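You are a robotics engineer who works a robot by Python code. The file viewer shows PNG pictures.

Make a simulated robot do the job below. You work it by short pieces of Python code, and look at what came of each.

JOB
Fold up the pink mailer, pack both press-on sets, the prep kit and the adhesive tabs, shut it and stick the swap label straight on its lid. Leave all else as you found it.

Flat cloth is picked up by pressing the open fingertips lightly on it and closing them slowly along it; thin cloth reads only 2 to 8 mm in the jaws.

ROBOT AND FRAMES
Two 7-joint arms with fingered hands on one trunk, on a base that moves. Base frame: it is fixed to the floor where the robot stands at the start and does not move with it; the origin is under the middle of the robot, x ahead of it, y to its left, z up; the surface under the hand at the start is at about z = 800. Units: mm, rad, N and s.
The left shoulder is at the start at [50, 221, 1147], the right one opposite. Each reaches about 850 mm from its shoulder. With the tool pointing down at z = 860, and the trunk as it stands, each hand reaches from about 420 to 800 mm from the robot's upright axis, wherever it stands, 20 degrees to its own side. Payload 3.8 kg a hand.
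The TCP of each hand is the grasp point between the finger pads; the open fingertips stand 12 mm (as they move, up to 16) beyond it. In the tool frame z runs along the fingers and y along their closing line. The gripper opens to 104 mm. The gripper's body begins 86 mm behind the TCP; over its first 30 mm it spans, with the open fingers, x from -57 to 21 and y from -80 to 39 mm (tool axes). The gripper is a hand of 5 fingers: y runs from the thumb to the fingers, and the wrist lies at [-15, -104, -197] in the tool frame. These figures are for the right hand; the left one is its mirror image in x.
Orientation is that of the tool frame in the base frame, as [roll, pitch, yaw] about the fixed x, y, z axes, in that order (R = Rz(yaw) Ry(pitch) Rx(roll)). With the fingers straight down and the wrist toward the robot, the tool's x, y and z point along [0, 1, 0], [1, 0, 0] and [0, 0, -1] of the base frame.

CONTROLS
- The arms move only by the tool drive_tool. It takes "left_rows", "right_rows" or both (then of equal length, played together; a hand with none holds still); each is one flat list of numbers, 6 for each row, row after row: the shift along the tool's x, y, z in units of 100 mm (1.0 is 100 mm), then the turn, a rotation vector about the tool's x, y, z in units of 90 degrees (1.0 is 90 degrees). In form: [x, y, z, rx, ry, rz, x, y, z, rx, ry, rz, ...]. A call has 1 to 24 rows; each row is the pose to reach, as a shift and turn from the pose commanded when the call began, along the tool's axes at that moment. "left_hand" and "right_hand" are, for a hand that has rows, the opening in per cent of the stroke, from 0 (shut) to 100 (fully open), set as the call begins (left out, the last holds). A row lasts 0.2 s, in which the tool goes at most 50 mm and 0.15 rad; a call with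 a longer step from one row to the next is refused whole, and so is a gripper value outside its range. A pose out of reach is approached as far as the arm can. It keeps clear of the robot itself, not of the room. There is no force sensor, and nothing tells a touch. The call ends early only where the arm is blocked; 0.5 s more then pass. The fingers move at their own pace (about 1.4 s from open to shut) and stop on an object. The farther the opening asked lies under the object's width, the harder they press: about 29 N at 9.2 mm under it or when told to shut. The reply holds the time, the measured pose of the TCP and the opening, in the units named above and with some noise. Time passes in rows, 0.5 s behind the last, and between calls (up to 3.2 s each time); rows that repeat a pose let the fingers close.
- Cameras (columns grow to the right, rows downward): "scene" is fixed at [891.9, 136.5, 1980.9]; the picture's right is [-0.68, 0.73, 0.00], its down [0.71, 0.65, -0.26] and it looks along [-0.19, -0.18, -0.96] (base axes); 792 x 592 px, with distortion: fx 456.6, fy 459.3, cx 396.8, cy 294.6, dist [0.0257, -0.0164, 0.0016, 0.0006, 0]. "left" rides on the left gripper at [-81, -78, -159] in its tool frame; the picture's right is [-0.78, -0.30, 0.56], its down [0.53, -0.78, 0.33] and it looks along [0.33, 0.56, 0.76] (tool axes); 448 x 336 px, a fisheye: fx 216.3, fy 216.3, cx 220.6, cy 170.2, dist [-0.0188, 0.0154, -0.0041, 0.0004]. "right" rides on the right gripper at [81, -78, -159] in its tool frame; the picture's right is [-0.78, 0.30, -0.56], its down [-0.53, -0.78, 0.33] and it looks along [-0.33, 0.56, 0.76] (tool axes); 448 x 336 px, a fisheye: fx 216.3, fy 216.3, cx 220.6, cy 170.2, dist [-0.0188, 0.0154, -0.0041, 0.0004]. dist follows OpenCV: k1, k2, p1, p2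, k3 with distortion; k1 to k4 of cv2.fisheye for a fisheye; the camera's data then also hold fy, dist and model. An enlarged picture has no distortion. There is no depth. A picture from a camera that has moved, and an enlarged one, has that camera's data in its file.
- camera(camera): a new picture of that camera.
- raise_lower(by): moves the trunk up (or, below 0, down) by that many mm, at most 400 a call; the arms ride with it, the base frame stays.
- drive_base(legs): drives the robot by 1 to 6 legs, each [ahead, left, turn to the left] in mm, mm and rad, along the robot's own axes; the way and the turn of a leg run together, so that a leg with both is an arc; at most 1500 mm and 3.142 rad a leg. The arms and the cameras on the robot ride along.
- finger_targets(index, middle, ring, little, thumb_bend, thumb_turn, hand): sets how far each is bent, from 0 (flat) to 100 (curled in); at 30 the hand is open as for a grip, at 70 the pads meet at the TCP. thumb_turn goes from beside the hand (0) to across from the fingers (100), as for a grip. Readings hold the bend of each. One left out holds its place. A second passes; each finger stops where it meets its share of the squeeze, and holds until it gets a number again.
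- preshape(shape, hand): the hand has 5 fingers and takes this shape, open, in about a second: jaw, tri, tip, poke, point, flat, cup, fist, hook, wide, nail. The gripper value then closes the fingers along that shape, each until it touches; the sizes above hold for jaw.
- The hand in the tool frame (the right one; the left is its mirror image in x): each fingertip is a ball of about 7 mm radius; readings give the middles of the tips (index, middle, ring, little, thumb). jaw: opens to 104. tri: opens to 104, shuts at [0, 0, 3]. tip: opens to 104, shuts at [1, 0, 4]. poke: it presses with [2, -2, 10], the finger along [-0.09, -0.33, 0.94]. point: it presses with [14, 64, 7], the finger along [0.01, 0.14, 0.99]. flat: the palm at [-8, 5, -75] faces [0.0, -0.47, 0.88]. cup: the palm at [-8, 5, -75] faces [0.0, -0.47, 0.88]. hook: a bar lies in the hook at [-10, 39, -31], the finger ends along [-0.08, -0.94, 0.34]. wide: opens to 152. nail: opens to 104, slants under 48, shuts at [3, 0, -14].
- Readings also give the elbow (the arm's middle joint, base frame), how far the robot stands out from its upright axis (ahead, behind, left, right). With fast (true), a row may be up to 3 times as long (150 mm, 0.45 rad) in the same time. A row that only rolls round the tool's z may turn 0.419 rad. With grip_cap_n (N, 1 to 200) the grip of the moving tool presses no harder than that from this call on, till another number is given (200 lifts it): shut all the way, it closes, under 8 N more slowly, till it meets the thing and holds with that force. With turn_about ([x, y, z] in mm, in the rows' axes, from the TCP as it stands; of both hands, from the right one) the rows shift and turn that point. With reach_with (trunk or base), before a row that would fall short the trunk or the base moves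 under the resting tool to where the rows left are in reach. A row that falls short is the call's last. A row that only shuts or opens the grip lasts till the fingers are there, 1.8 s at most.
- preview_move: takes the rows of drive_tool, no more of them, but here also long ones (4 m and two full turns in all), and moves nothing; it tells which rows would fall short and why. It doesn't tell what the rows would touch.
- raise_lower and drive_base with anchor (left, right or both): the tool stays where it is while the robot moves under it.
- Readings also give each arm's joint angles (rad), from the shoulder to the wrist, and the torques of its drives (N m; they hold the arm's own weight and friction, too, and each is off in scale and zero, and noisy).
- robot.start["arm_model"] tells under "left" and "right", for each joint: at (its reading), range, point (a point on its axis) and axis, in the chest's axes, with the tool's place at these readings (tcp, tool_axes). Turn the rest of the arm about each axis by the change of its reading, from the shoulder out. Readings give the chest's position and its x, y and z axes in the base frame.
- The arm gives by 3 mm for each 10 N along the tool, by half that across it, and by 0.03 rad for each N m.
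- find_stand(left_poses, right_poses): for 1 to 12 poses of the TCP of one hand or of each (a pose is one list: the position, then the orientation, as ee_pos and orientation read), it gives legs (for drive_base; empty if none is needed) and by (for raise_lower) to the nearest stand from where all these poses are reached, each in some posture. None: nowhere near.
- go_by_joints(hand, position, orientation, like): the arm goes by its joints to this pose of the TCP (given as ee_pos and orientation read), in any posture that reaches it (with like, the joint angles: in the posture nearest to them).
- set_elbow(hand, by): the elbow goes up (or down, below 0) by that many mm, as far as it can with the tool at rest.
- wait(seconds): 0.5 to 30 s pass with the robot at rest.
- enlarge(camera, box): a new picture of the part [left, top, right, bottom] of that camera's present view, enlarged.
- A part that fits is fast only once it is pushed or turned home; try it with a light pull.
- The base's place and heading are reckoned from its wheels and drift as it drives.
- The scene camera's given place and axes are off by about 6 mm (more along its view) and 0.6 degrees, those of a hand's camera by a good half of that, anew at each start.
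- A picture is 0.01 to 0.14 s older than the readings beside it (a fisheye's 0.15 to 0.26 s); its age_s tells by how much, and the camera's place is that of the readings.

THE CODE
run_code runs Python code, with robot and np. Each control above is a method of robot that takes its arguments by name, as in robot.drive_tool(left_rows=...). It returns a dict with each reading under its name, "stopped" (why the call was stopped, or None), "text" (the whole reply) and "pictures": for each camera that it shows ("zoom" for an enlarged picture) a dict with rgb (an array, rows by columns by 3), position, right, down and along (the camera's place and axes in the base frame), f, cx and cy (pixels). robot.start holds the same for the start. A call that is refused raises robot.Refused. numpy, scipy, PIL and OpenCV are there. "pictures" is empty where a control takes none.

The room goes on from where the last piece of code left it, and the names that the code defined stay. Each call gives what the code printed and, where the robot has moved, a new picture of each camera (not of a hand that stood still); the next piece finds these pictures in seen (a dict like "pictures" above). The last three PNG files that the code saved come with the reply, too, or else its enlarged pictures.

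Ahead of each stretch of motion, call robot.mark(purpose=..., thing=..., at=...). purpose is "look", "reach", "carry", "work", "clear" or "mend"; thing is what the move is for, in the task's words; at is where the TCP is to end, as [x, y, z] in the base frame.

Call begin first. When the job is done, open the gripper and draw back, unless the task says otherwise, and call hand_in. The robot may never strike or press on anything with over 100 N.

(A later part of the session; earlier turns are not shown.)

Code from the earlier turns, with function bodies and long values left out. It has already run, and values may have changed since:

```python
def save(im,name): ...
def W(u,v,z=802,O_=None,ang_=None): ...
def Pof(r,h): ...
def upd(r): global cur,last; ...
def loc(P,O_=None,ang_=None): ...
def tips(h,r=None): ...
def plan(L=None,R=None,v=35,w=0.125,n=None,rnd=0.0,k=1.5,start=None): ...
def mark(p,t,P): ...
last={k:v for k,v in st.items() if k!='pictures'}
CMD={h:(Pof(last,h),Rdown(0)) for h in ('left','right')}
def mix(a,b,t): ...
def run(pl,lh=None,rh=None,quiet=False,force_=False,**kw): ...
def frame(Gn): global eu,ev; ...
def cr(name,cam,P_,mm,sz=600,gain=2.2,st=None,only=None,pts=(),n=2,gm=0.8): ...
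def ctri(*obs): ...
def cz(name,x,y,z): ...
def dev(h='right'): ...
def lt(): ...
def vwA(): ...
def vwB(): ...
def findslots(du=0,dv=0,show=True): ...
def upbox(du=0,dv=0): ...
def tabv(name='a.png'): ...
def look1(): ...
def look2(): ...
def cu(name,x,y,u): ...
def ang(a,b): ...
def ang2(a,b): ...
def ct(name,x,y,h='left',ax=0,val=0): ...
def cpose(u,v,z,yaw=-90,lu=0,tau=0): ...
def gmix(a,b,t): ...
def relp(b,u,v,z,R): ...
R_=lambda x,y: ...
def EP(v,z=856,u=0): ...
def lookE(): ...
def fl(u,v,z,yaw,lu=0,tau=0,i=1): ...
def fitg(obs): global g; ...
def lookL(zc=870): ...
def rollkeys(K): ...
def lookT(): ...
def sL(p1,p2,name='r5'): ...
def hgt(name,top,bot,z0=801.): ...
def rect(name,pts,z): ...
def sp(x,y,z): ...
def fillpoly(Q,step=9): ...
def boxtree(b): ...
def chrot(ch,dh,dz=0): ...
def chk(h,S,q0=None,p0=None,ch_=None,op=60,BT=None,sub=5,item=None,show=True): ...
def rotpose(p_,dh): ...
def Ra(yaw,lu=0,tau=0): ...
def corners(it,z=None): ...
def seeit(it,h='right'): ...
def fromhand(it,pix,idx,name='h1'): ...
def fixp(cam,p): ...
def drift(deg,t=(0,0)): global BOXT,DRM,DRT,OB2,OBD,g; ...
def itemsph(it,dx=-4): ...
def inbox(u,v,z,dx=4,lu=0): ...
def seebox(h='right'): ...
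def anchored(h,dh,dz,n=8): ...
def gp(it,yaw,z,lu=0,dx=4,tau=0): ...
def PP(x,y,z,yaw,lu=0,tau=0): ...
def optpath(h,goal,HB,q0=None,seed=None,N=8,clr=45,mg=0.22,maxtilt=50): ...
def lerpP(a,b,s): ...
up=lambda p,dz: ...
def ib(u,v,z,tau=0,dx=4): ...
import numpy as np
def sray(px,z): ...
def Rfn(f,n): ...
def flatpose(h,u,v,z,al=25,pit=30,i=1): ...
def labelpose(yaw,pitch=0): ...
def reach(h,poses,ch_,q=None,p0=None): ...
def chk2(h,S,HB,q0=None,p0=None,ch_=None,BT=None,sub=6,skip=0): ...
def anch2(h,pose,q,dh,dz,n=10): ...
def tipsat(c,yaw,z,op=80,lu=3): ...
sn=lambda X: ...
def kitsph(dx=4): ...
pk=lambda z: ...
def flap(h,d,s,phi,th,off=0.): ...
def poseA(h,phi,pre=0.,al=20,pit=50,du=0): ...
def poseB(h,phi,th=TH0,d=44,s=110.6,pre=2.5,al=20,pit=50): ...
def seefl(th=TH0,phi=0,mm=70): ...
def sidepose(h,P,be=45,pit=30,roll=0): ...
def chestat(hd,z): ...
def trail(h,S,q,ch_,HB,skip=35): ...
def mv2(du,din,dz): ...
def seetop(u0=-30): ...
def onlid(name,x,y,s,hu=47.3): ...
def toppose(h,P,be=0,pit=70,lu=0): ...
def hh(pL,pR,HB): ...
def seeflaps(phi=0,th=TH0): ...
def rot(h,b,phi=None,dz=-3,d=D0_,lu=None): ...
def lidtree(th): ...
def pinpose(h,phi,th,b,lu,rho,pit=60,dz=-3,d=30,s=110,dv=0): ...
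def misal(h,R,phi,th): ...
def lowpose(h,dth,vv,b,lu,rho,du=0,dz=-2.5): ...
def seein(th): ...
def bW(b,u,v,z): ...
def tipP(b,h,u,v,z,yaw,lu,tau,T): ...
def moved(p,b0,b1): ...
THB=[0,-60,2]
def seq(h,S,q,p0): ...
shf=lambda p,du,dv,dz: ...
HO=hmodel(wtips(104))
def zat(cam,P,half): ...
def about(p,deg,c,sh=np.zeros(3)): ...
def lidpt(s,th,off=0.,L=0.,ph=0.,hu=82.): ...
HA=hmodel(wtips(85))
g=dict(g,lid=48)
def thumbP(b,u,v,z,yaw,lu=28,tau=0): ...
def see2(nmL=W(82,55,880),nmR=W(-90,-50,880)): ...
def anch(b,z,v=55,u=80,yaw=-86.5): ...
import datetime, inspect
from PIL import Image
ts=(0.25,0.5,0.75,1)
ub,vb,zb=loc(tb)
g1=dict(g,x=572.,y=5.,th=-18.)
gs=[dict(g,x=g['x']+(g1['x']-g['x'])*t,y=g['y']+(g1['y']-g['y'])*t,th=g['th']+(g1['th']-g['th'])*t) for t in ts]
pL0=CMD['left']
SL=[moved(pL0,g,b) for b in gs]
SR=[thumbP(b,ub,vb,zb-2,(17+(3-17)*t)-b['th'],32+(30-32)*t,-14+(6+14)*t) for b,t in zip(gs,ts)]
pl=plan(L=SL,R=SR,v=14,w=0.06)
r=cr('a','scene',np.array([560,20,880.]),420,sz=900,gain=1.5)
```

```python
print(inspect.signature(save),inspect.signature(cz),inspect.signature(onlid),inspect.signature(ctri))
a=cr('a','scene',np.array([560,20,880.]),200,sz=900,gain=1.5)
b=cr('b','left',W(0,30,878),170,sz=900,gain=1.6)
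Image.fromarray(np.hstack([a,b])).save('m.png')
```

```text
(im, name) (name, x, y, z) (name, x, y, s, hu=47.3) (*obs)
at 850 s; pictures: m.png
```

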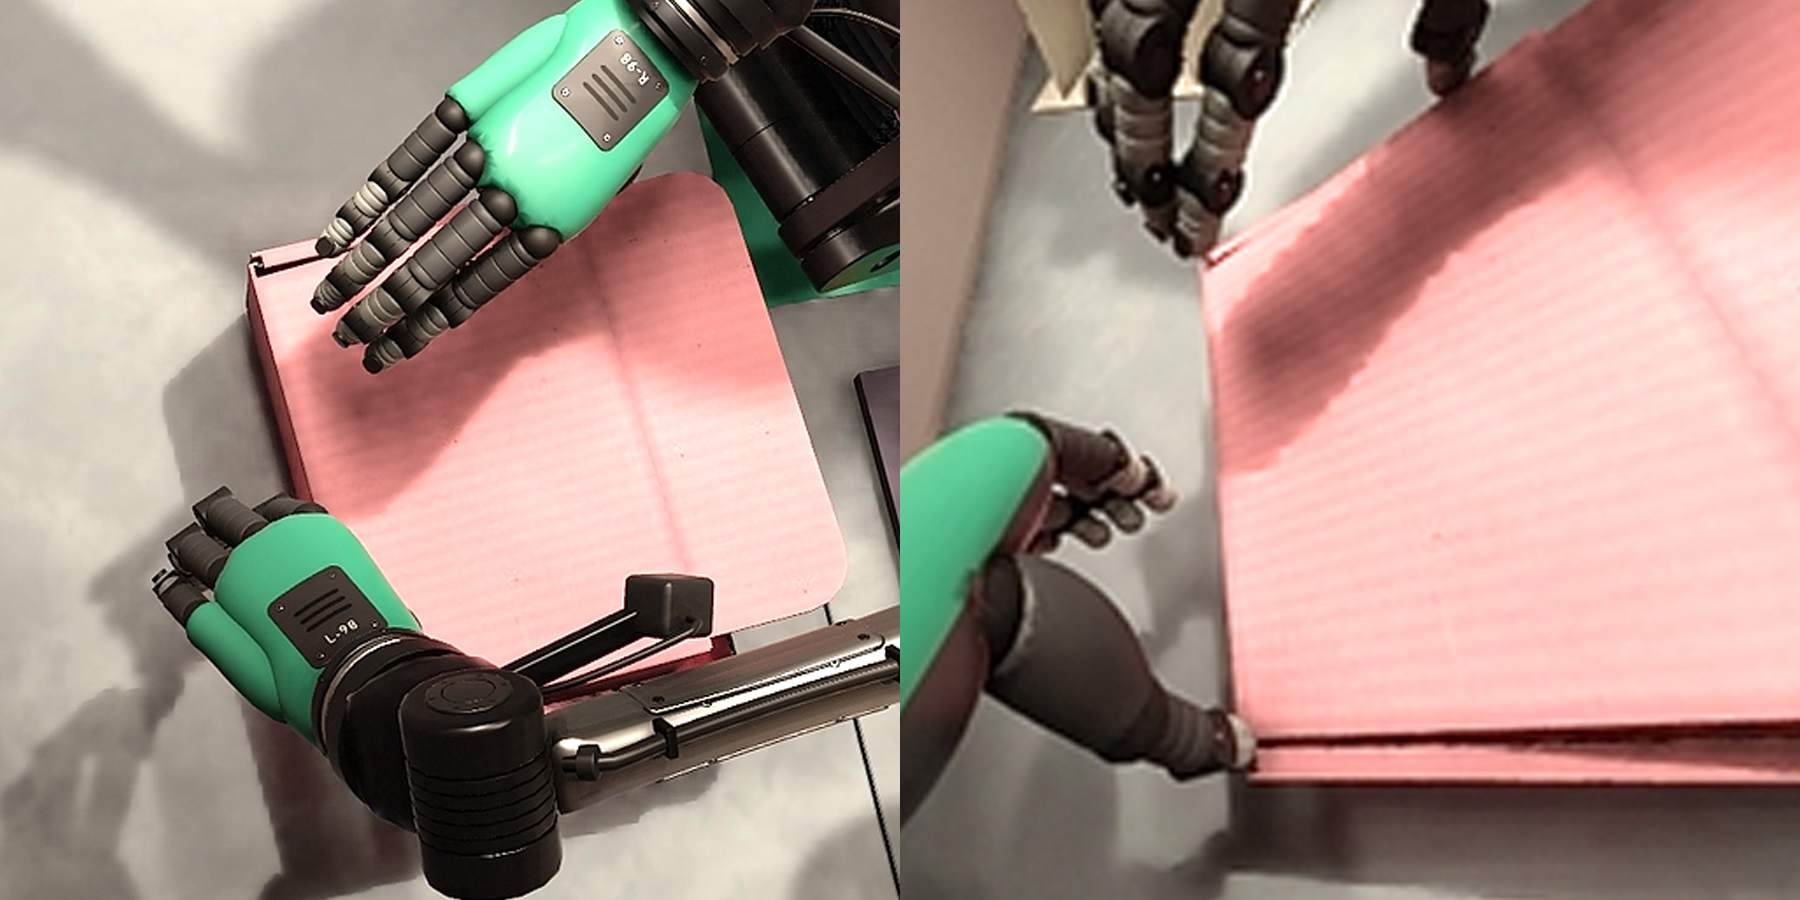

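```python
P1=cz('a',249,255,878);P2=cz('a',735,655,878);P3=cz('a',313,505,877);P4=cz('a',258,275,877)
print(P1,P2,P3,P4, np.linalg.norm((P1-P2)[:2]))
Q1=cz('b',1250-900,783,878);Q2=cz('b',1800-900,783,878);Q3=cz('b',1205-900,268,877);Q4=cz('b',1238-900,700,877)
print(Q1,Q2,Q3,Q4)
for A,B in [(P4,P3),(Q3,Q4)]:
    d=B-A;print(np.degrees(np.arctan2(d[1],d[0]))-90)
d=Q1-Q2;print(np.degrees(np.arctan2(d[1],d[0])))
fitg([((75.5,-119.5),P1),((-75.5,119.5),P2)]);frame(g);print(g)
print(np.round([loc(x) for x in (P3,P4,Q1,Q2,Q3,Q4)]))
print(np.round([loc(t) for t in tips('left')],0));print(np.round([loc(t) for t in tips('right')],0))
for nm,x,y,s in [('a',735,215,212),('a',845,540,212),('a',690,570,145),('a',600,280,145)]:
    print(onlid(nm,x,y,s,78))
```

```text
[ 551.23 -106.93  878.  ] [546.13 170.94 878.  ] [619.02  -8.2  877.  ] [555.32 -97.76 877.  ] 277.91970547078694
[681.2  93.1 878. ] [578.83 159.81 878.  ] [ 554.03 -101.16  877.  ] [669.34  70.88 877.  ]
-35.42650465260932
-33.833648687706614
-33.087958727751364
dth -13.23 moved [-30.5  18.5] res [2.4 2.4]
{'x': np.float64(548.6818008291034), 'y': np.float64(32.0056646162048), 'z': 803.0, 'th': np.float64(-31.234160058477453), 'F': 84, 'eFL': 90, 'eFR': 90, 'B': 84, 'eBL': 90, 'oL': 90, 'rL': 3, 'eBR': 90, 'lid': 48, 'oR': 90, 'dL': 90, 'sR': 80, 'iR': 100, 'sL': 83, 'iL': 97, 'dR': 88}
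[[  81.    2.  877.]
 [  73. -108.  877.]
 [  82.  121.  878.]
 [ -40.  125.  878.]
 [  74. -111.  877.]
 [  83.   96.  877.]]
[[107.  11. 880.]
 [123.  17. 881.]
 [140.  21. 884.]
 [155.  24. 901.]
 [ 83. 109. 883.]]
[[  44.  -35.  942.]
 [  52.  -50.  945.]
 [  58.  -64.  953.]
 [  54.  -79.  973.]
 [ -43. -108.  895.]]
(array([-108. ,  -43.2,  977.8]), np.float64(61.3))
(array([-97.4, 102.6, 995.1]), np.float64(55.8))
(array([-49. ,  88.4, 946. ]), np.float64(61.1))
Traceback (most recent call last):
  File "code692", line 12, in <module>
    print(onlid(nm,x,y,s,78))
          ~~~~~^^^^^^^^^^^^^
  File "code640", line 6, in onlid
    ts=np.linspace(7,12,2001); v=np.array([f(t_) for t_ in ts]); i=np.where(np.diff(np.sign(v))!=0)[0][0]; X=o+d*ts[i]
                                                                   ~~~~~~~~~~~~~~~~~~~~~~~~~~~~~~~~~~~^^^
IndexError: index 0 is out of bounds for axis 0 with size 0
at 850 s; pictures: none, as the robot has not moved
```

```python
fitg([((75.5,-119.5),P1),((77,119.5),Q1)]);frame(g);print(g['x'],g['y'],g['th'])
print(np.round([loc(x) for x in (P2,P3,P4,Q1,Q2,Q3,Q4)]))
print(np.round([loc(t) for t in tips('left')],0));print(np.round([loc(t) for t in tips('right')],0))
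def lidpts(th,ph=0,hu=79):
    o=[]
    for v in (-109,109):
        for s,L in [(0,0),(70,0),(145,0),(145,30),(145,55)]:
            u,z=lidpt(s,th,0,L,ph,hu); o.append(W(u,v,z))
    for v in (-80,-40,0,40,80):
        u,z=lidpt(145,th,0,67,ph,hu); o.append(W(u,v,z))
        u,z=lidpt(145,th,0,0,ph,hu); o.append(W(u,v,z))
    return o
pts=lidpts(78)
a=cr('a','scene',W(-30,0,880),180,sz=900,gain=1.3,pts=pts)
b=cr('b','right',W(-70,-20,890),130,sz=900,gain=1.3,pts=pts)
Image.fromarray(np.hstack([a,b])).save('m.png')
```

```text
dth -1.42 moved [1.7 3.6] res [0.2 0.2]
552.0200013385908 34.22750779955959 -32.65543905549807
[[ -79.  112.  878.]
 [  79.    0.  877.]
 [  74. -109.  877.]
 [  77.  119.  878.]
 [ -45.  120.  878.]
 [  75. -113.  877.]
 [  79.   94.  877.]]
[[105.  10. 880.]
 [121.  16. 881.]
 [138.  20. 884.]
 [152.  24. 901.]
 [ 79. 107. 883.]]
[[  43.  -38.  942.]
 [  52.  -52.  945.]
 [  58.  -66.  953.]
 [  55.  -81.  973.]
 [ -42. -112.  895.]]
at 850 s; pictures: m.png
```

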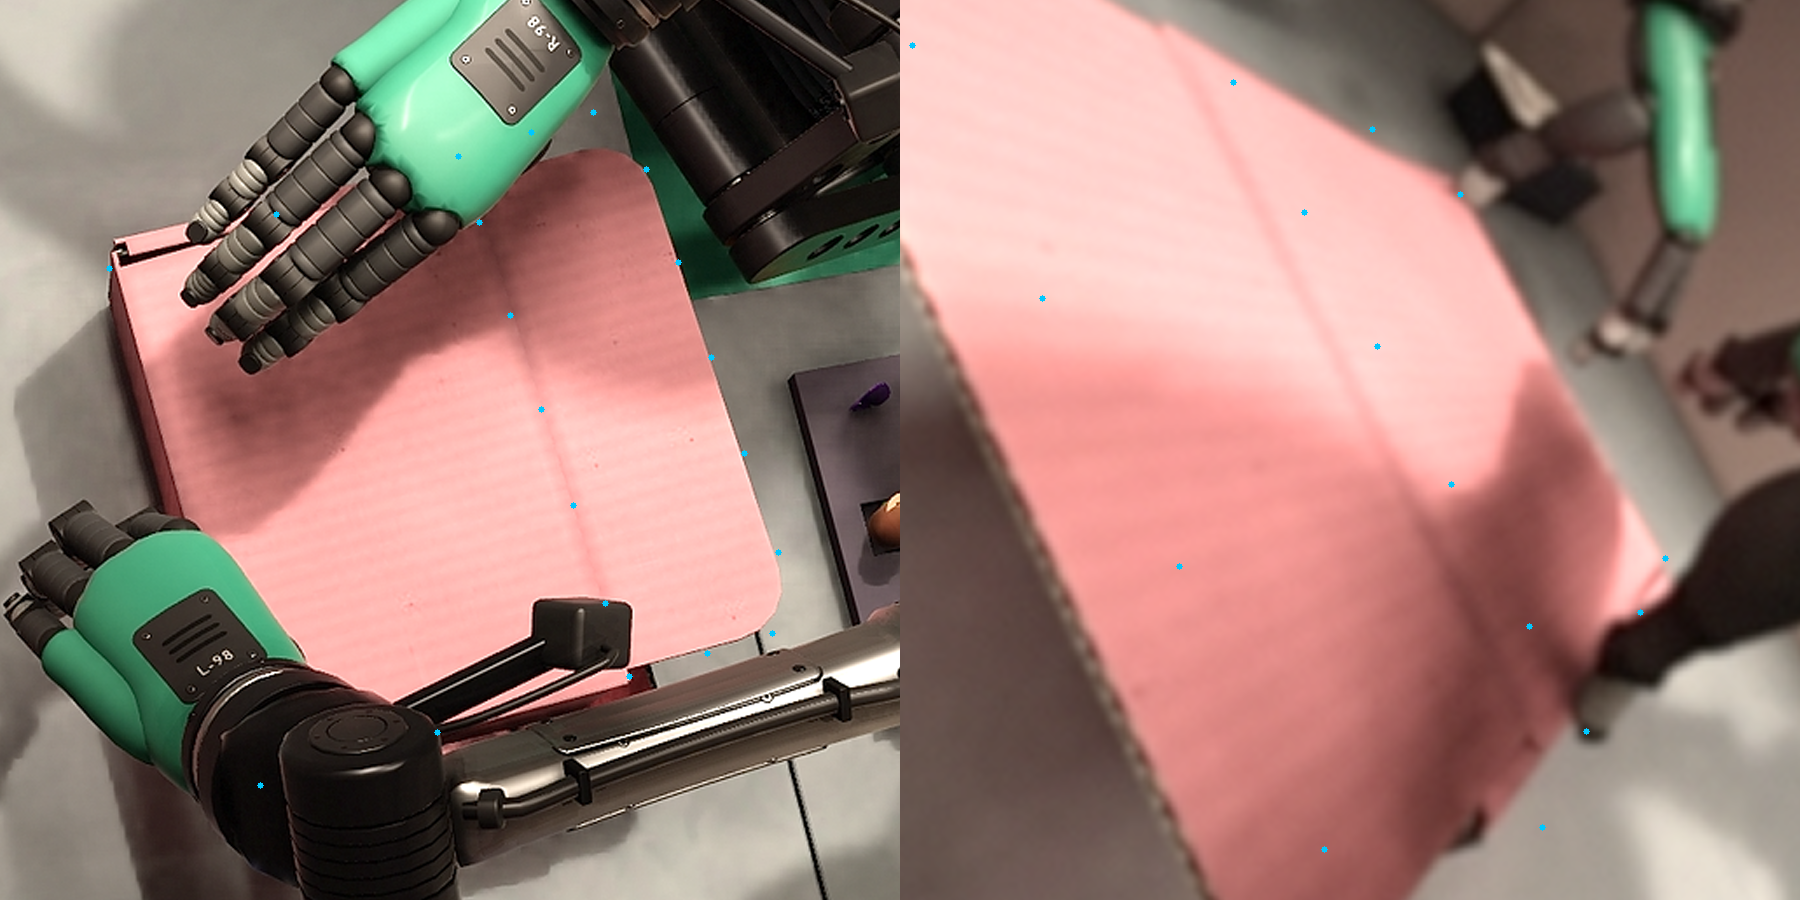

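```python
for nm,x,y,s in [('b',1165-900,25,145),('b',1360-900,400,145),('b',1470-900,610,145),('b',1000-900,455,212),('b',1190-900,850,212)]:
    try: print(onlid(nm,x,y,s,78))
    except Exception as e: print('x')
pts=lidpts(71,0,78)
a=cr('a','left',W(-30,60,890),140,sz=900,gain=1.3,pts=pts)
b=cr('b','right',W(-70,-20,890),130,sz=900,gain=1.3,pts=pts)
Image.fromarray(np.hstack([a,b])).save('m.png')
```

```text
x
x
x
x
x
at 850 s; pictures: m.png
```

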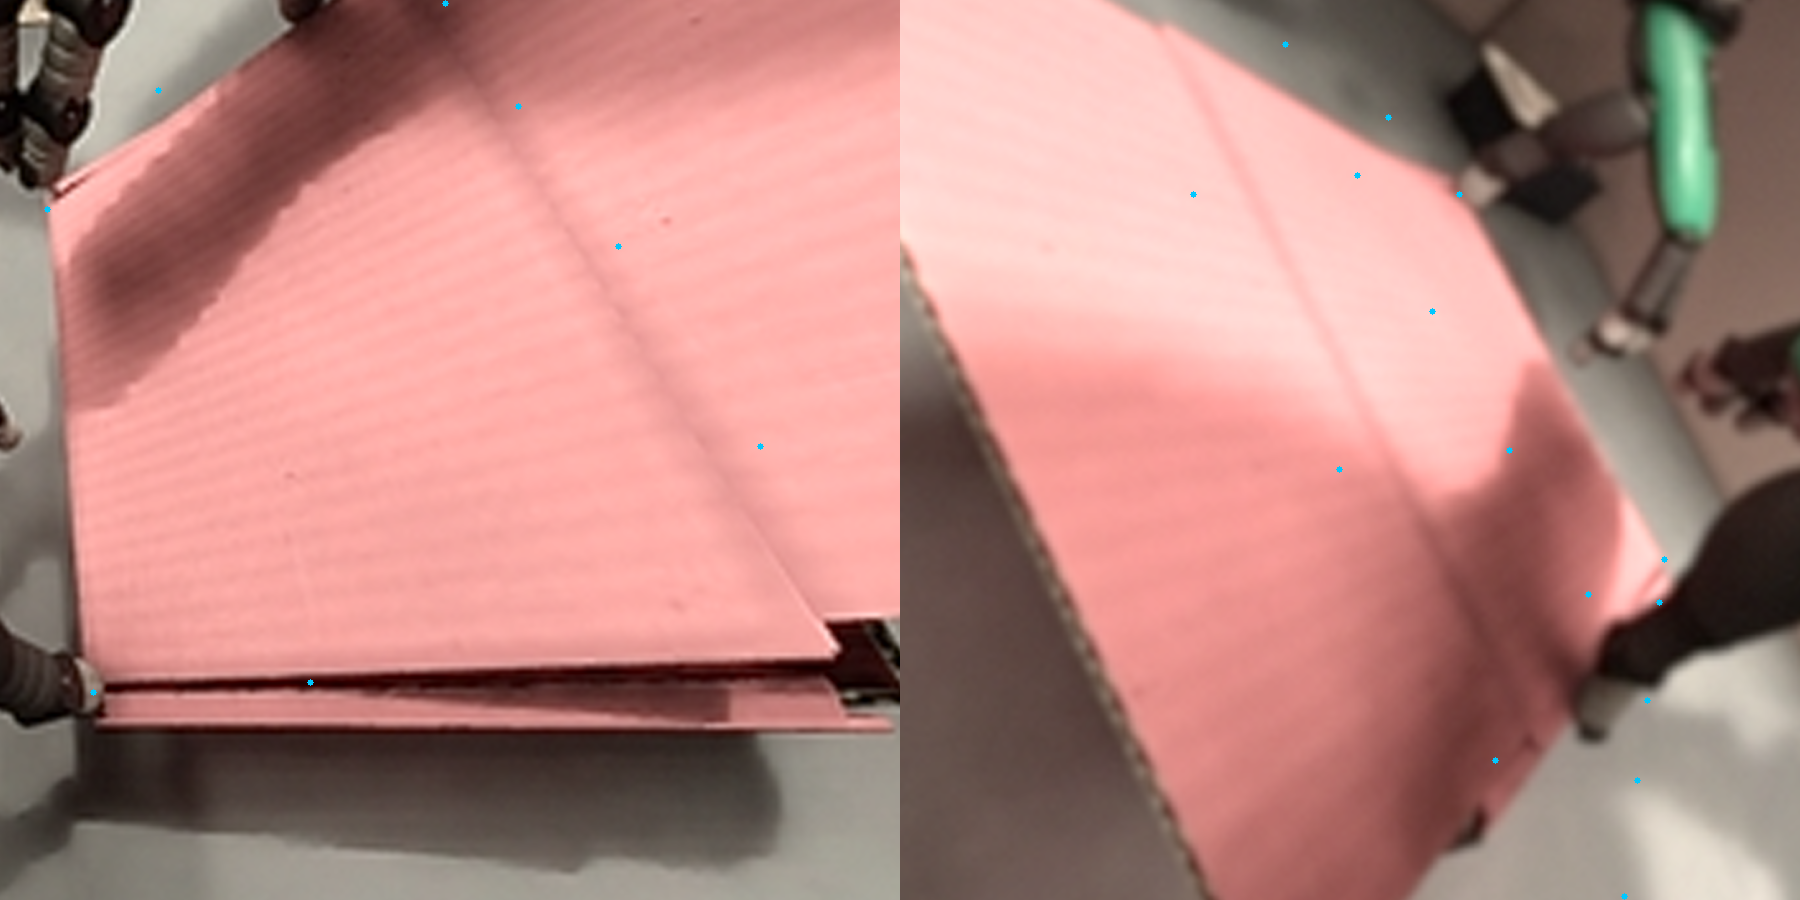

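```python
pts=lidpts(85,0,78)
a=cr('a','left',W(-30,60,890),160,sz=900,gain=1.3,pts=pts)
b=cr('b','right',W(-80,-10,880),150,sz=900,gain=1.3,pts=pts)
Image.fromarray(np.hstack([a,b])).save('m.png')
```

```text
at 850 s; pictures: m.png
```

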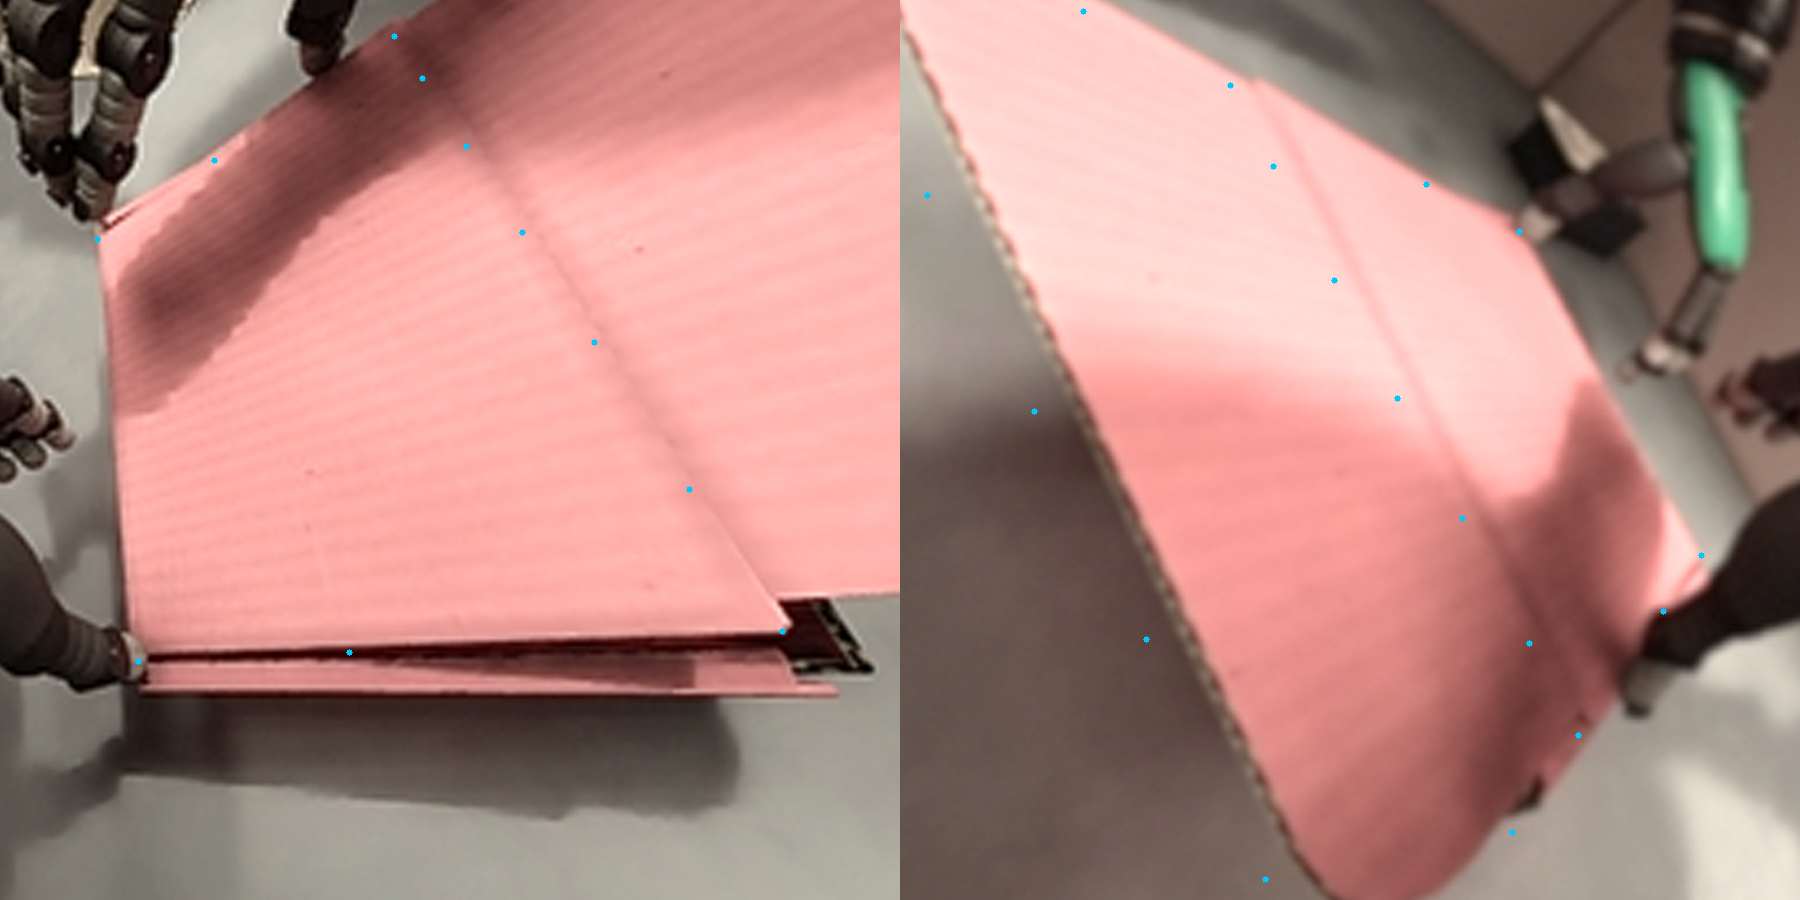

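```python
from scipy.spatial.transform import Rotation as Rot
def rotabout(p,axis,deg,c):
    Rm=Rot.from_rotvec(np.array(axis,float)/np.linalg.norm(axis)*np.radians(deg)).as_matrix()
    return (c+Rm@(p[0]-c),Rm@p[1])
tL=tips('left'); cL=np.array(tL[4])
axu=W(1,0,0)-W(0,0,0)
dirt=np.array(tL[0])-cL; dirt[2]=0; axt=np.cross([0,0,1.],dirt)   # turning about this axis takes the index down
cLc=cL+ (CMD['left'][0]-Pof('left') if False else np.array([0,0,-5.]))
pL1=rotabout(rotabout(CMD['left'],axt,7,cLc),[0,0,1],2,cLc)
idx=cL+ (pL1[1]@CMD['left'][1].T)@(np.array(tL[0])-cL); print('index ->',loc(idx))
def gpiv(b,deg,c):
    a=np.radians(deg);d=np.array([b['x'],b['y']])-c[:2]
    return dict(b,x=c[0]+d[0]*np.cos(a)-d[1]*np.sin(a),y=c[1]+d[0]*np.sin(a)+d[1]*np.cos(a),th=b['th']+deg)
g1=gpiv(g,12.5,cL);print(g1['x'],g1['y'],g1['th'])
def ball(th,ph,L,hu=78,r=8.0):
    u,z=lidpt(145,th,0,L,ph,hu); a=np.radians(th+ph)
    return u+r*np.cos(a), z+r*np.sin(a)
print([np.round(ball(*x)) for x in [(88,0,55),(88,25,53),(85,50,51),(80,68,50),(75,79,49),(70,86,48),(65,93,48),(60,102,47),(62,106,47)]])
BT=boxtree(dict(g1,lid=91))
chk2('left',[pL1],HA,BT=BT)
for ya,ta in [(18,6),(24,6),(12,12)]:
    print(ya,ta)
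    S=[thumbP(g,-118,-35,908,ya-g['th'],32,ta),thumbP(g1,-118,-35,880,8-g1['th'],34,6)]+[thumbP(g1,ball(*x)[0],-35,ball(*x)[1],8-g1['th'],34,6) for x in [(85,50,51),(75,79,49),(60,102,47)]]
    chk2('right',S,HO,BT=BT)
```

```text
index -> [107.68  12.24 868.2 ]
565.2120239270231 8.44065176261526 -20.15543905549807
[array([-122.,  891.]), array([-119.,  868.]), array([-108.,  858.]), array([-98., 863.]), array([-91., 873.]), array([-85., 885.]), array([-79., 896.]), array([-70., 906.]), array([-68., 900.])]
left e0 m0.47 s238/287 b45/-5 d205 [ 1.47  0.63 -1.05  0.99  1.67 -1.52 -1.2 ] elb [ 408.  261. 1045.]
18 6
right e0 m0.09 s33/255 b69/-3 d342 | e0 m0.13 s35/297 b51/-7 d348 | e0 m0.21 s30/294 b32/-8 d338 | e0 m0.21 s30/286 b35/-7 d325 | e0 m0.24 s32/276 b53/-7 d315 [ 1.99 -0.08 -1.87  1.72 -2.58  1.43 -1.64] elb [ 278. -269. 1159.]
24 6
right e0 m0.11 s33/254 b67/-4 d342 | e0 m0.14 s36/297 b51/-7 d348 | e0 m0.21 s30/294 b32/-8 d338 | e0 m0.22 s30/286 b35/-7 d325 | e0 m0.24 s33/276 b53/-7 d315 [ 1.99 -0.08 -1.87  1.72 -2.58  1.43 -1.64] elb [ 278. -269. 1159.]
12 12
right e0 m0.02 s32/259 b69/-3 d341 | e0 m0.06 s36/297 b51/-7 d346 | e0 m0.21 s30/294 b32/-8 d338 | e0 m0.22 s31/286 b35/-7 d325 | e0 m0.24 s33/276 b53/-7 d315 [ 1.99 -0.08 -1.87  1.72 -2.58  1.43 -1.64] elb [ 278. -268. 1160.]
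at 850 s; pictures: none, as the robot has not moved
```

```python
tb=loc(CMD['right'][0]+CMD['right'][1]@np.array(THB));print(tb)
yr=20-g['th']
SR=[thumbP(g,tb[0]-6,tb[1]+3,908,5-g['th'],30,6),thumbP(g,-85,-70,914,13-g['th'],31,6),thumbP(g,-116,-37,912,yr,32,6),thumbP(g,-116,-35,897,yr,32,6),thumbP(g,-116,-35,882,yr,32,6)]
SL=[mix(CMD['left'],pL1,t) for t in (0.2,0.6,1,1,1)]
mark('reach','pink mailer: tuck flap of the lid',SR[-1][0])
pl=plan(L=SL,R=SR,v=22,w=0.08)
run(pl)
robot.wait(seconds=0.5)
print(np.round([loc(t) for t in tips('left')],0));print(np.round([loc(t) for t in tips('right')],0))
```

```text
[ -37.57 -109.23  893.1 ]
L loc [ 97.3  60.1 875.9] dev [ 0.6 -0.8  2.2] drot [ 0.1  0.  -0.3] open 84.7 q [ 1.47  0.63 -1.04  0.98  1.66 -1.53 -1.2 ] elb [ 409.  261. 1050.]
R loc [-85.2  12.7 899.5] dev [-1.6  0.1  0.8] drot [0.  0.1 0. ] open 99.9 q [ 1.7  -0.27 -1.7   1.58 -2.65  1.57 -2.04] elb [ 285. -214. 1084.]
  sign clr 48 chest [22.9, -7.9, 1112.5] t 853.0 stopped None
[[108.  12. 866.]
 [124.  18. 866.]
 [141.  23. 869.]
 [156.  26. 886.]
 [ 80. 108. 879.]]
[[ -55.   63.  909.]
 [ -43.   53.  916.]
 [ -35.   43.  927.]
 [ -36.   34.  951.]
 [-121.  -38.  886.]]
at 854 s; pictures: scene, right, left
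```

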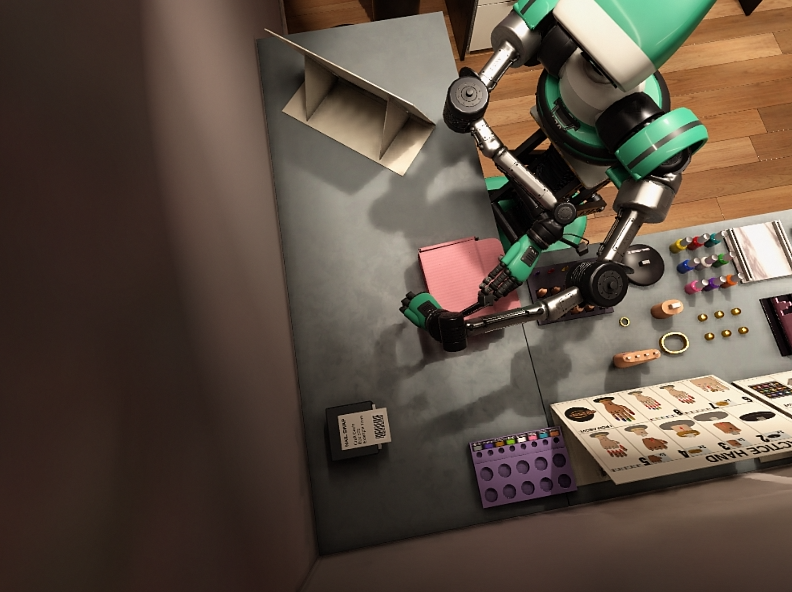

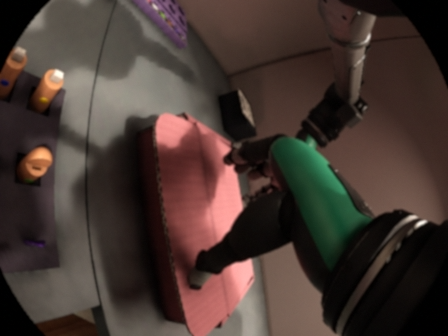

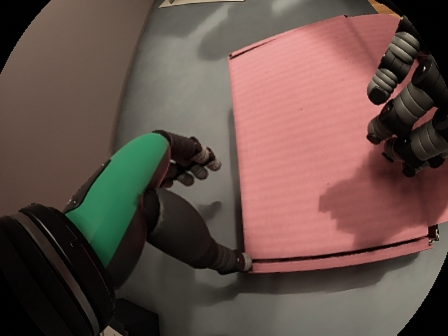

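```python
pts=[W(75.5,119.5,878),W(-75.5,119.5,878),W(75.5,-119.5,878),W(78,0,877),W(78,100,877)]
a=cr('a','left',W(70,90,878),50,sz=600,gain=1.5,pts=pts)
b=cr('b','right',W(-100,-20,870),130,sz=600,gain=1.8,pts=lidpts(88.5,7,78))
c=cr('c','left',W(-65,100,878),50,sz=600,gain=1.5,pts=pts)
Image.fromarray(np.hstack([a,b,c])).save('m.png')
print(last['left_bend'],last['right_bend'],last['left_joint torques'] if 'left_joint torques' in last else '')
```

```text
[37.0, 37.0, 37.0, 38.0, 38.0, 98.0] [31.0, 30.0, 30.0, 30.0, 13.0, 98.0] [9.86, 1.58, 5.54, 1.62, 0.45, -0.03, 0.0]
at 854 s; pictures: m.png
```

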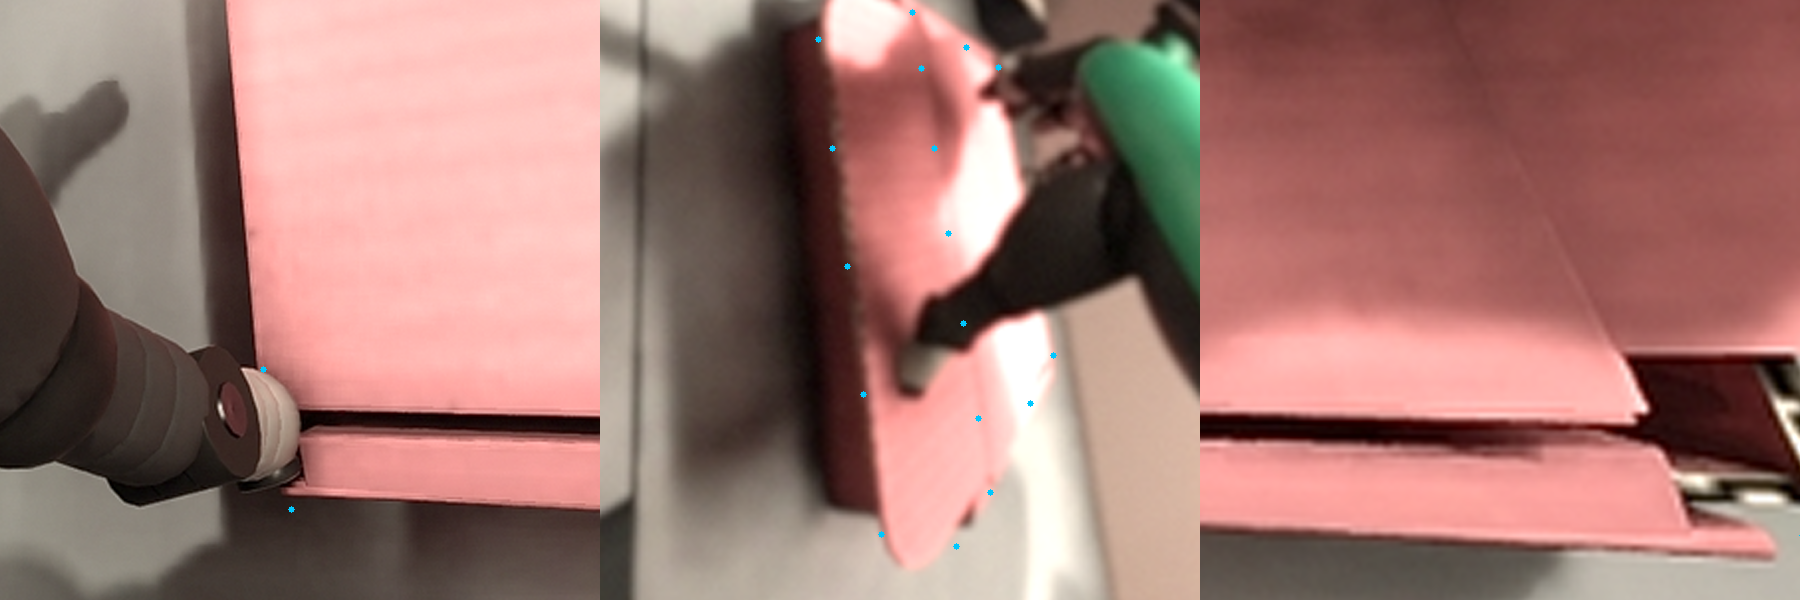

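```python
cL=np.array(tips('left')[4])
g1=gpiv(g,12.5,cL)
for ya in (8,14,20):
    S=[thumbP(gpiv(g,6,cL),-116,-35,879,(20+ya)/2-g['th']-6,33,6),thumbP(g1,-116,-35,878,ya-g1['th'],34,6)]+[thumbP(g1,ball(*x)[0],-35,ball(*x)[1],ya-g1['th'],34,6) for x in [(85,50,51),(75,79,49),(60,102,47)]]
    chk2('right',S,HO,BT=BT)
print([ (j['range']) for j in robot.start['arm_model']['right']['joints']] if 'joints' in robot.start['arm_model']['right'] else robot.start['arm_model']['right'])
```

```text
right e0 m0.11 s25/309 b44/-1 d344 | e0 m0.02 s5/295 b46/-7 d346 | e0 m0.00 s4/294 b32/-9 d338 | e0 m0.00 s4/286 b35/-8 d325 | e0 m0.03 s4/275 b53/-7 d315 [ 1.74 -0.03 -1.7   1.72 -2.78  1.53 -1.83] elb [ 281. -284. 1097.]
right e0 m0.13 s24/308 b44/-1 d344 | e0 m0.04 s4/291 b45/-6 d345 | e0 m0.01 s2/290 b30/-8 d337 | e0 m0.01 s2/282 b33/-8 d324 | e0 m0.05 s3/272 b51/-7 d312 [ 1.74 -0.02 -1.69  1.73 -2.76  1.46 -1.93] elb [ 280. -288. 1096.]
right e0 m0.14 s23/307 b43/-1 d344 | e0 m0.07 s4/288 b43/-6 d345 | e0 m0.04 s2/287 b27/-9 d336 | e0 m0.04 s2/278 b30/-8 d323 | e0 m0.08 s3/269 b49/-7 d311 [ 1.75 -0.   -1.69  1.73 -2.73  1.4  -2.02] elb [ 279. -291. 1100.]
{'at': [1.38632, 0.81472, -0.98105, 2.06211, -2.20226, 1.67464, -2.12459], 'range': [[-1.15192, 2.96706], [-0.40143, 2.56563], [-2.56563, 2.56563], [0.03491, 2.51327], [-2.86234, 2.86234], [-2.00713, 2.00713], [-3.00197, 3.00197]], 'point': [[39.7, -152.1, 0.2], [39.7, -221.1, 0.2], [98.8, -284.9, -10.8], [257.2, -416.7, -23.6], [315.6, -338.9, 25.8], [381.5, -150.3, 124.7], [420.5, -150.3, 85.9]], 'axis': [[0.0, -1.0, 0.0], [-0.1832, 0.0, -0.9831], [0.6744, -0.7276, -0.1257], [-0.2455, -0.3815, 0.8911], [0.2958, 0.846, 0.4437], [-0.6002, 0.5259, -0.6026], [0.7085, -0.0001, -0.7057]], 'slides': [False, False, False, False, False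, False, False], 'tcp': [512.8, -135.3, -55.8], 'tool_axes': [[0.0001, 1.0, 0.0], [0.99, -0.0001, 0.1411], [0.1411, -0.0001, -0.99]]}
at 854 s; pictures: none, as the robot has not moved
```

```python
mark('work','pink mailer: tuck flap (elbow clear of the sign)',CMD['right'][0])
r=robot.set_elbow(hand='right',by=75); upd(r)
print(r['stopped'], last['right_elbow'], last['right_joint angles'] if 'right_joint angles' in last else [k for k in last.keys()])
print(dev('right'));print(np.round([loc(t) for t in tips('right')],0))
for ya in (10,):
    S=[thumbP(gpiv(g,6,cL),-116,-35,879,(20+ya)/2-g['th']-6,33,6),thumbP(g1,-116,-35,878,ya-g1['th'],34,6)]+[thumbP(g1,ball(*x)[0],-35,ball(*x)[1],ya-g1['th'],34,6) for x in [(85,50,51),(75,79,49),(60,102,47)]]
    chk2('right',S,HO,BT=BT)
```

```text
None [281.4, -192.8, 1157.4] [2.011, -0.335, -1.866, 1.585, -2.361, 1.419, -1.82]
[-0.7  0.4  0.3]
[[ -54.   64.  909.]
 [ -42.   53.  915.]
 [ -34.   44.  926.]
 [ -35.   34.  950.]
 [-121.  -38.  885.]]
right e0 m0.08 s64/309 b44/-1 d344 | e0 m0.17 s50/294 b46/-7 d346 | e0 m0.24 s44/292 b31/-8 d338 | e0 m0.24 s44/284 b34/-7 d325 | e0 m0.27 s47/274 b53/-7 d314 [ 2.06 -0.1  -1.92  1.73 -2.53  1.38 -1.61] elb [ 276. -263. 1177.]
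at 855 s; pictures: scene
```

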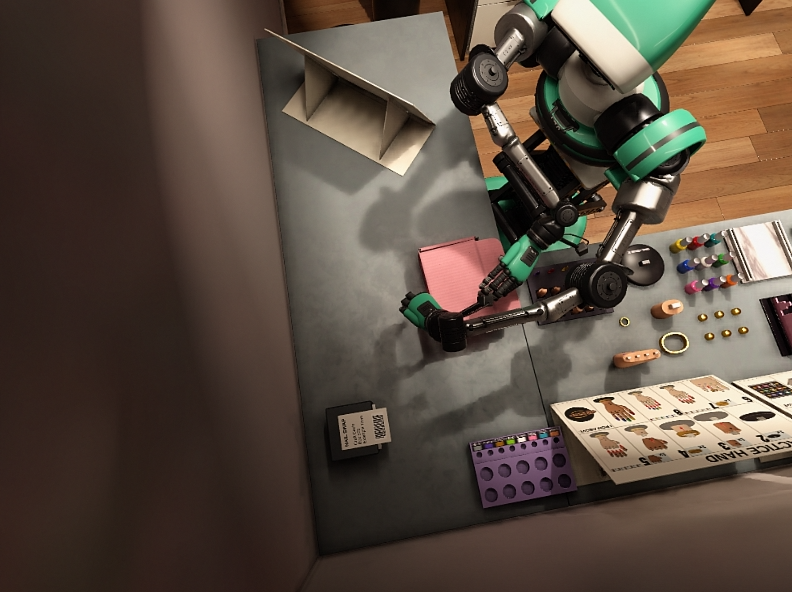

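```python
pL2=shf(CMD['left'],-1,0,-3)
SR=[thumbP(g,-116,-35,877,20-g['th'],32,6)]+[thumbP(gpiv(g,a,cL),-116,-35,876,(20-10*a/12.5)-g['th']-a,32+2*a/12.5,6) for a in (4,8,12.5)]
mark('work','pink mailer: swing it square against the left fingers',SR[-1][0])
pl=plan(L=[pL2]*4,R=SR,v=11,w=0.06)
run(pl)
robot.wait(seconds=0.5)
g.update(x=g1['x'],y=g1['y'],th=g1['th']);frame(g)
print(np.round([loc(t) for t in tips('left')],0));print(np.round([loc(t) for t in tips('right')],0))
pts=[W(75.5,119.5,878),W(-75.5,119.5,878),W(75.5,-119.5,878),W(78,0,877),W(78,100,877)]
a=cr('a','left',W(30,30,878),130,sz=600,gain=1.5,pts=pts)
b=cr('b','right',W(-100,-20,870),130,sz=600,gain=1.8,pts=lidpts(88.5,12,78))
c=cr('c','scene',W(-20,0,878),170,sz=600,gain=1.3,pts=pts)
Image.fromarray(np.hstack([a,b,c])).save('m.png')
```

```text
L loc [ 95.5  59.4 876.4] dev [-0.2 -1.5  5.7] drot [ 0.2 -0.2 -0.4] open 86.0 q [ 1.47  0.64 -1.04  0.99  1.66 -1.52 -1.19] elb [ 409.  260. 1047.]
R loc [-47.4 -34.3 904.2] dev [-3.2  0.8  0.2] drot [-0.1  0.5 -0.1] open 99.9 q [ 1.78 -0.09 -1.8   1.81 -2.75  1.6  -1.71] elb [ 284. -266. 1100.]
  sign clr 10 chest [22.5, -6.9, 1112.3] t 856.8 stopped None
[[ 85.   8. 866.]
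 [102.  11. 866.]
 [119.  12. 870.]
 [134.  11. 887.]
 [ 80. 108. 880.]]
[[ -32.   32.  926.]
 [ -25.   17.  930.]
 [ -21.    3.  939.]
 [ -27.  -10.  960.]
 [-124.  -36.  878.]]
at 857 s; pictures: scene, right, m.png
```

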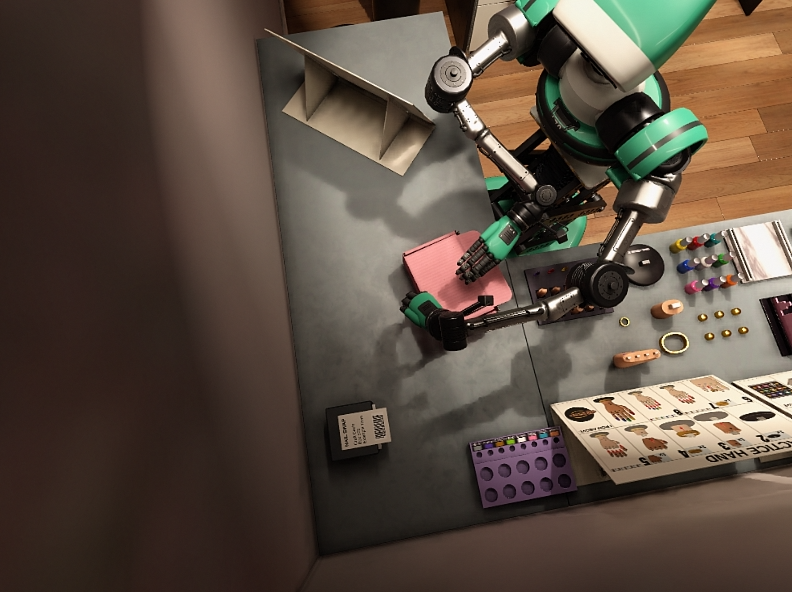

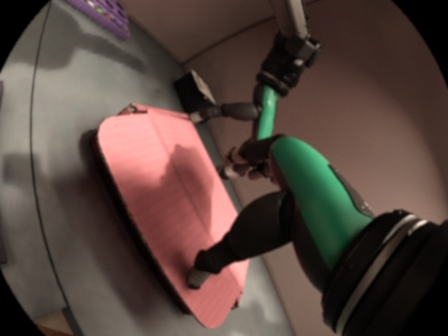

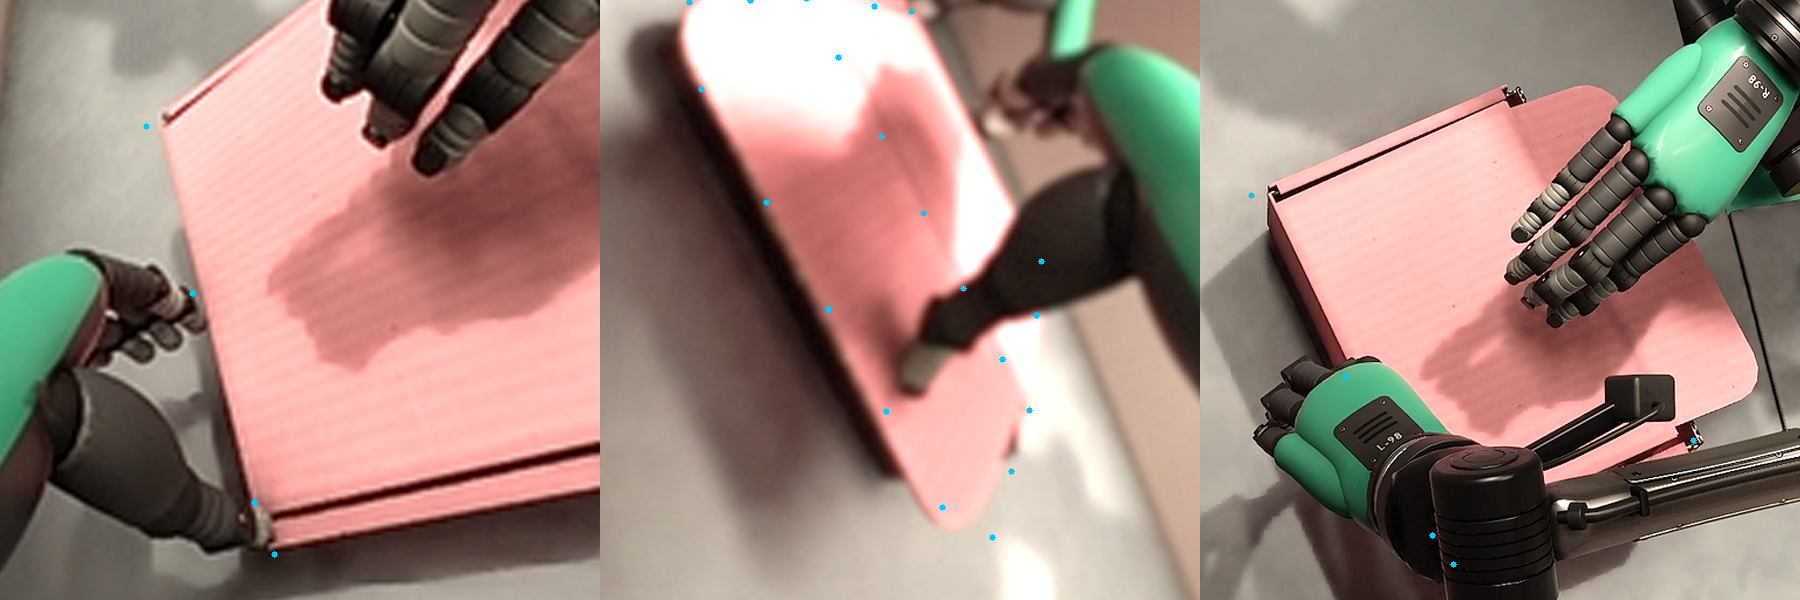

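```python
A1=cz('a',163,114,878);A2=cz('a',270,548,878);A3=cz('a',598,488,878);C1=cz('c',1268-1200,188,878);C2=cz('c',1505-1200,86,878)
H1=cz('a',162,135,877);H2=cz('a',245,480,877)
print(np.round([loc(x) for x in (A1,A2,A3,C1,C2,H1,H2)],1))
fitg([((75.5,-119.5),C1),((75.5,-119.5),A1),((75.5,119.5),A2),((75.5,119.5),A2)]);frame(g)
print(g['x'],g['y'],g['th'])
print(np.round([loc(x) for x in (A1,A2,A3,C1,C2,H1,H2)],1))
mark('work','pink mailer: tuck flap (elbow clear of the sign)',CMD['right'][0])
r=robot.set_elbow(hand='right',by=70); upd(r)
print(r['stopped'], last['right_elbow'], last['right_joint angles'])
print(np.round([loc(t) for t in tips('left')],0));print(np.round([loc(t) for t in tips('right')],0))
print(loc(CMD['right'][0]+CMD['right'][1]@np.array(THB)))
```

```text
[[  62.8 -118.9  878. ]
 [  76.7  117.1  878. ]
 [ -26.7  123.1  878. ]
 [  65.1 -119.   878. ]
 [ -85.7 -111.9  878. ]
 [  68.  -106.2  877. ]
 [  79.3   90.8  877. ]]
dth -3.08 moved [-5.1  3.1] res [1.8 1.7 1.3 1.3]
561.7033002334115 12.75219760415516 -23.23157088363961
[[  74.4 -118.2  878. ]
 [  75.5  118.2  878. ]
 [ -28.1  118.7  878. ]
 [  76.6 -118.2  878. ]
 [ -74.3 -119.1  878. ]
 [  78.8 -105.2  877. ]
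 [  79.5   92.1  877. ]]
None [280.8, -248.1, 1170.2] [2.032, -0.162, -1.946, 1.812, -2.541, 1.491, -1.506]
[[ 89.  10. 866.]
 [106.  14. 867.]
 [123.  16. 870.]
 [139.  15. 887.]
 [ 78. 108. 881.]]
[[ -25.   26.  928.]
 [ -18.   12.  933.]
 [ -13.   -2.  942.]
 [ -19.  -15.  963.]
 [-114.  -46.  881.]]
[-108.72  -43.99  876.  ]
at 858 s; pictures: scene
```

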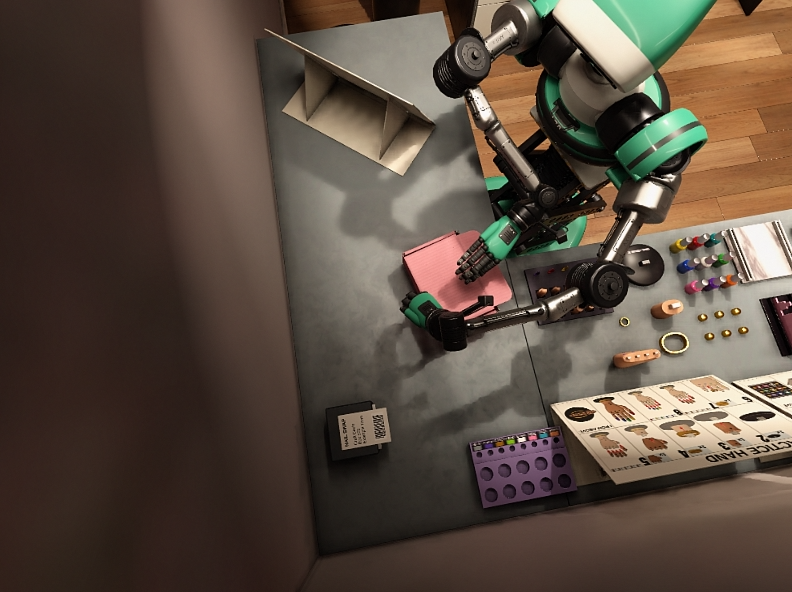

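```python
OFF=np.array([4.5,2,-3.5]); VT=-45
def TP(th,ph,L,yr=33,lu=34,ta=6,du=0,dz=0,v=None):
    u,z=ball(th,ph,L,79)
    return thumbP(g,u+OFF[0]+du,(VT if v is None else v)+OFF[1],z+OFF[2]+dz,yr,lu,ta)
st=[(88,25,48),(86,45,47),(82,62,46),(78,73,45)]
print([np.round(ball(*x,79)) for x in st])
SR=[TP(*x) for x in st]
mark('work','pink mailer: fold the tuck flap',SR[-1][0])
pl=plan(R=SR,v=8,w=0.06)
run(pl)
robot.wait(seconds=0.5)
def look(th,ph,name='m.png'):
    print(np.round([loc(t) for t in tips('left')],0)[[0,4]],np.round([loc(t) for t in tips('right')],0)[[0,4]])
    pts=lidpts(th,ph,79)+[W(-82,116,877),W(-82,-116,877),W(75.5,-119.5,878),W(-75.5,119.5,878)]
    a=cr('a','left',W(-45,80,885),85,sz=620,gain=1.5,pts=pts)
    b=cr('b','right',W(-80,0,880),130,sz=620,gain=1.6,pts=pts)
    c=cr('c','scene',W(-20,0,878),170,sz=620,gain=1.3,pts=pts)
    Image.fromarray(np.hstack([a,b,c])).save(name)
look(78,73)
```

```text
[array([-113.,  870.]), array([-106.,  861.]), array([-98., 864.]), array([-92., 871.])]
L loc [ 87.   59.3 876.2] dev [-0.  -1.1  5.5] drot [ 0.3 -0.2 -0.5] open 86.7 q [ 1.47  0.63 -1.04  0.99  1.66 -1.52 -1.2 ] elb [ 409.  259. 1046.]
R loc [-47.3 -11.1 895. ] dev [-2.6 -0.8  0.9] drot [ 0.1  0.6 -0. ] open 99.9 q [ 1.83 -0.1  -1.85  1.74 -2.69  1.52 -1.69] elb [ 284. -262. 1117.]
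  sign clr 14 chest [23.3, -7.6, 1112.5] t 860.1 stopped None
[[ 89.  10. 866.]
 [ 79. 110. 880.]] [[  -5.   26.  915.]
 [-101.  -49.  871.]]
at 862 s; pictures: scene, right, m.png
```

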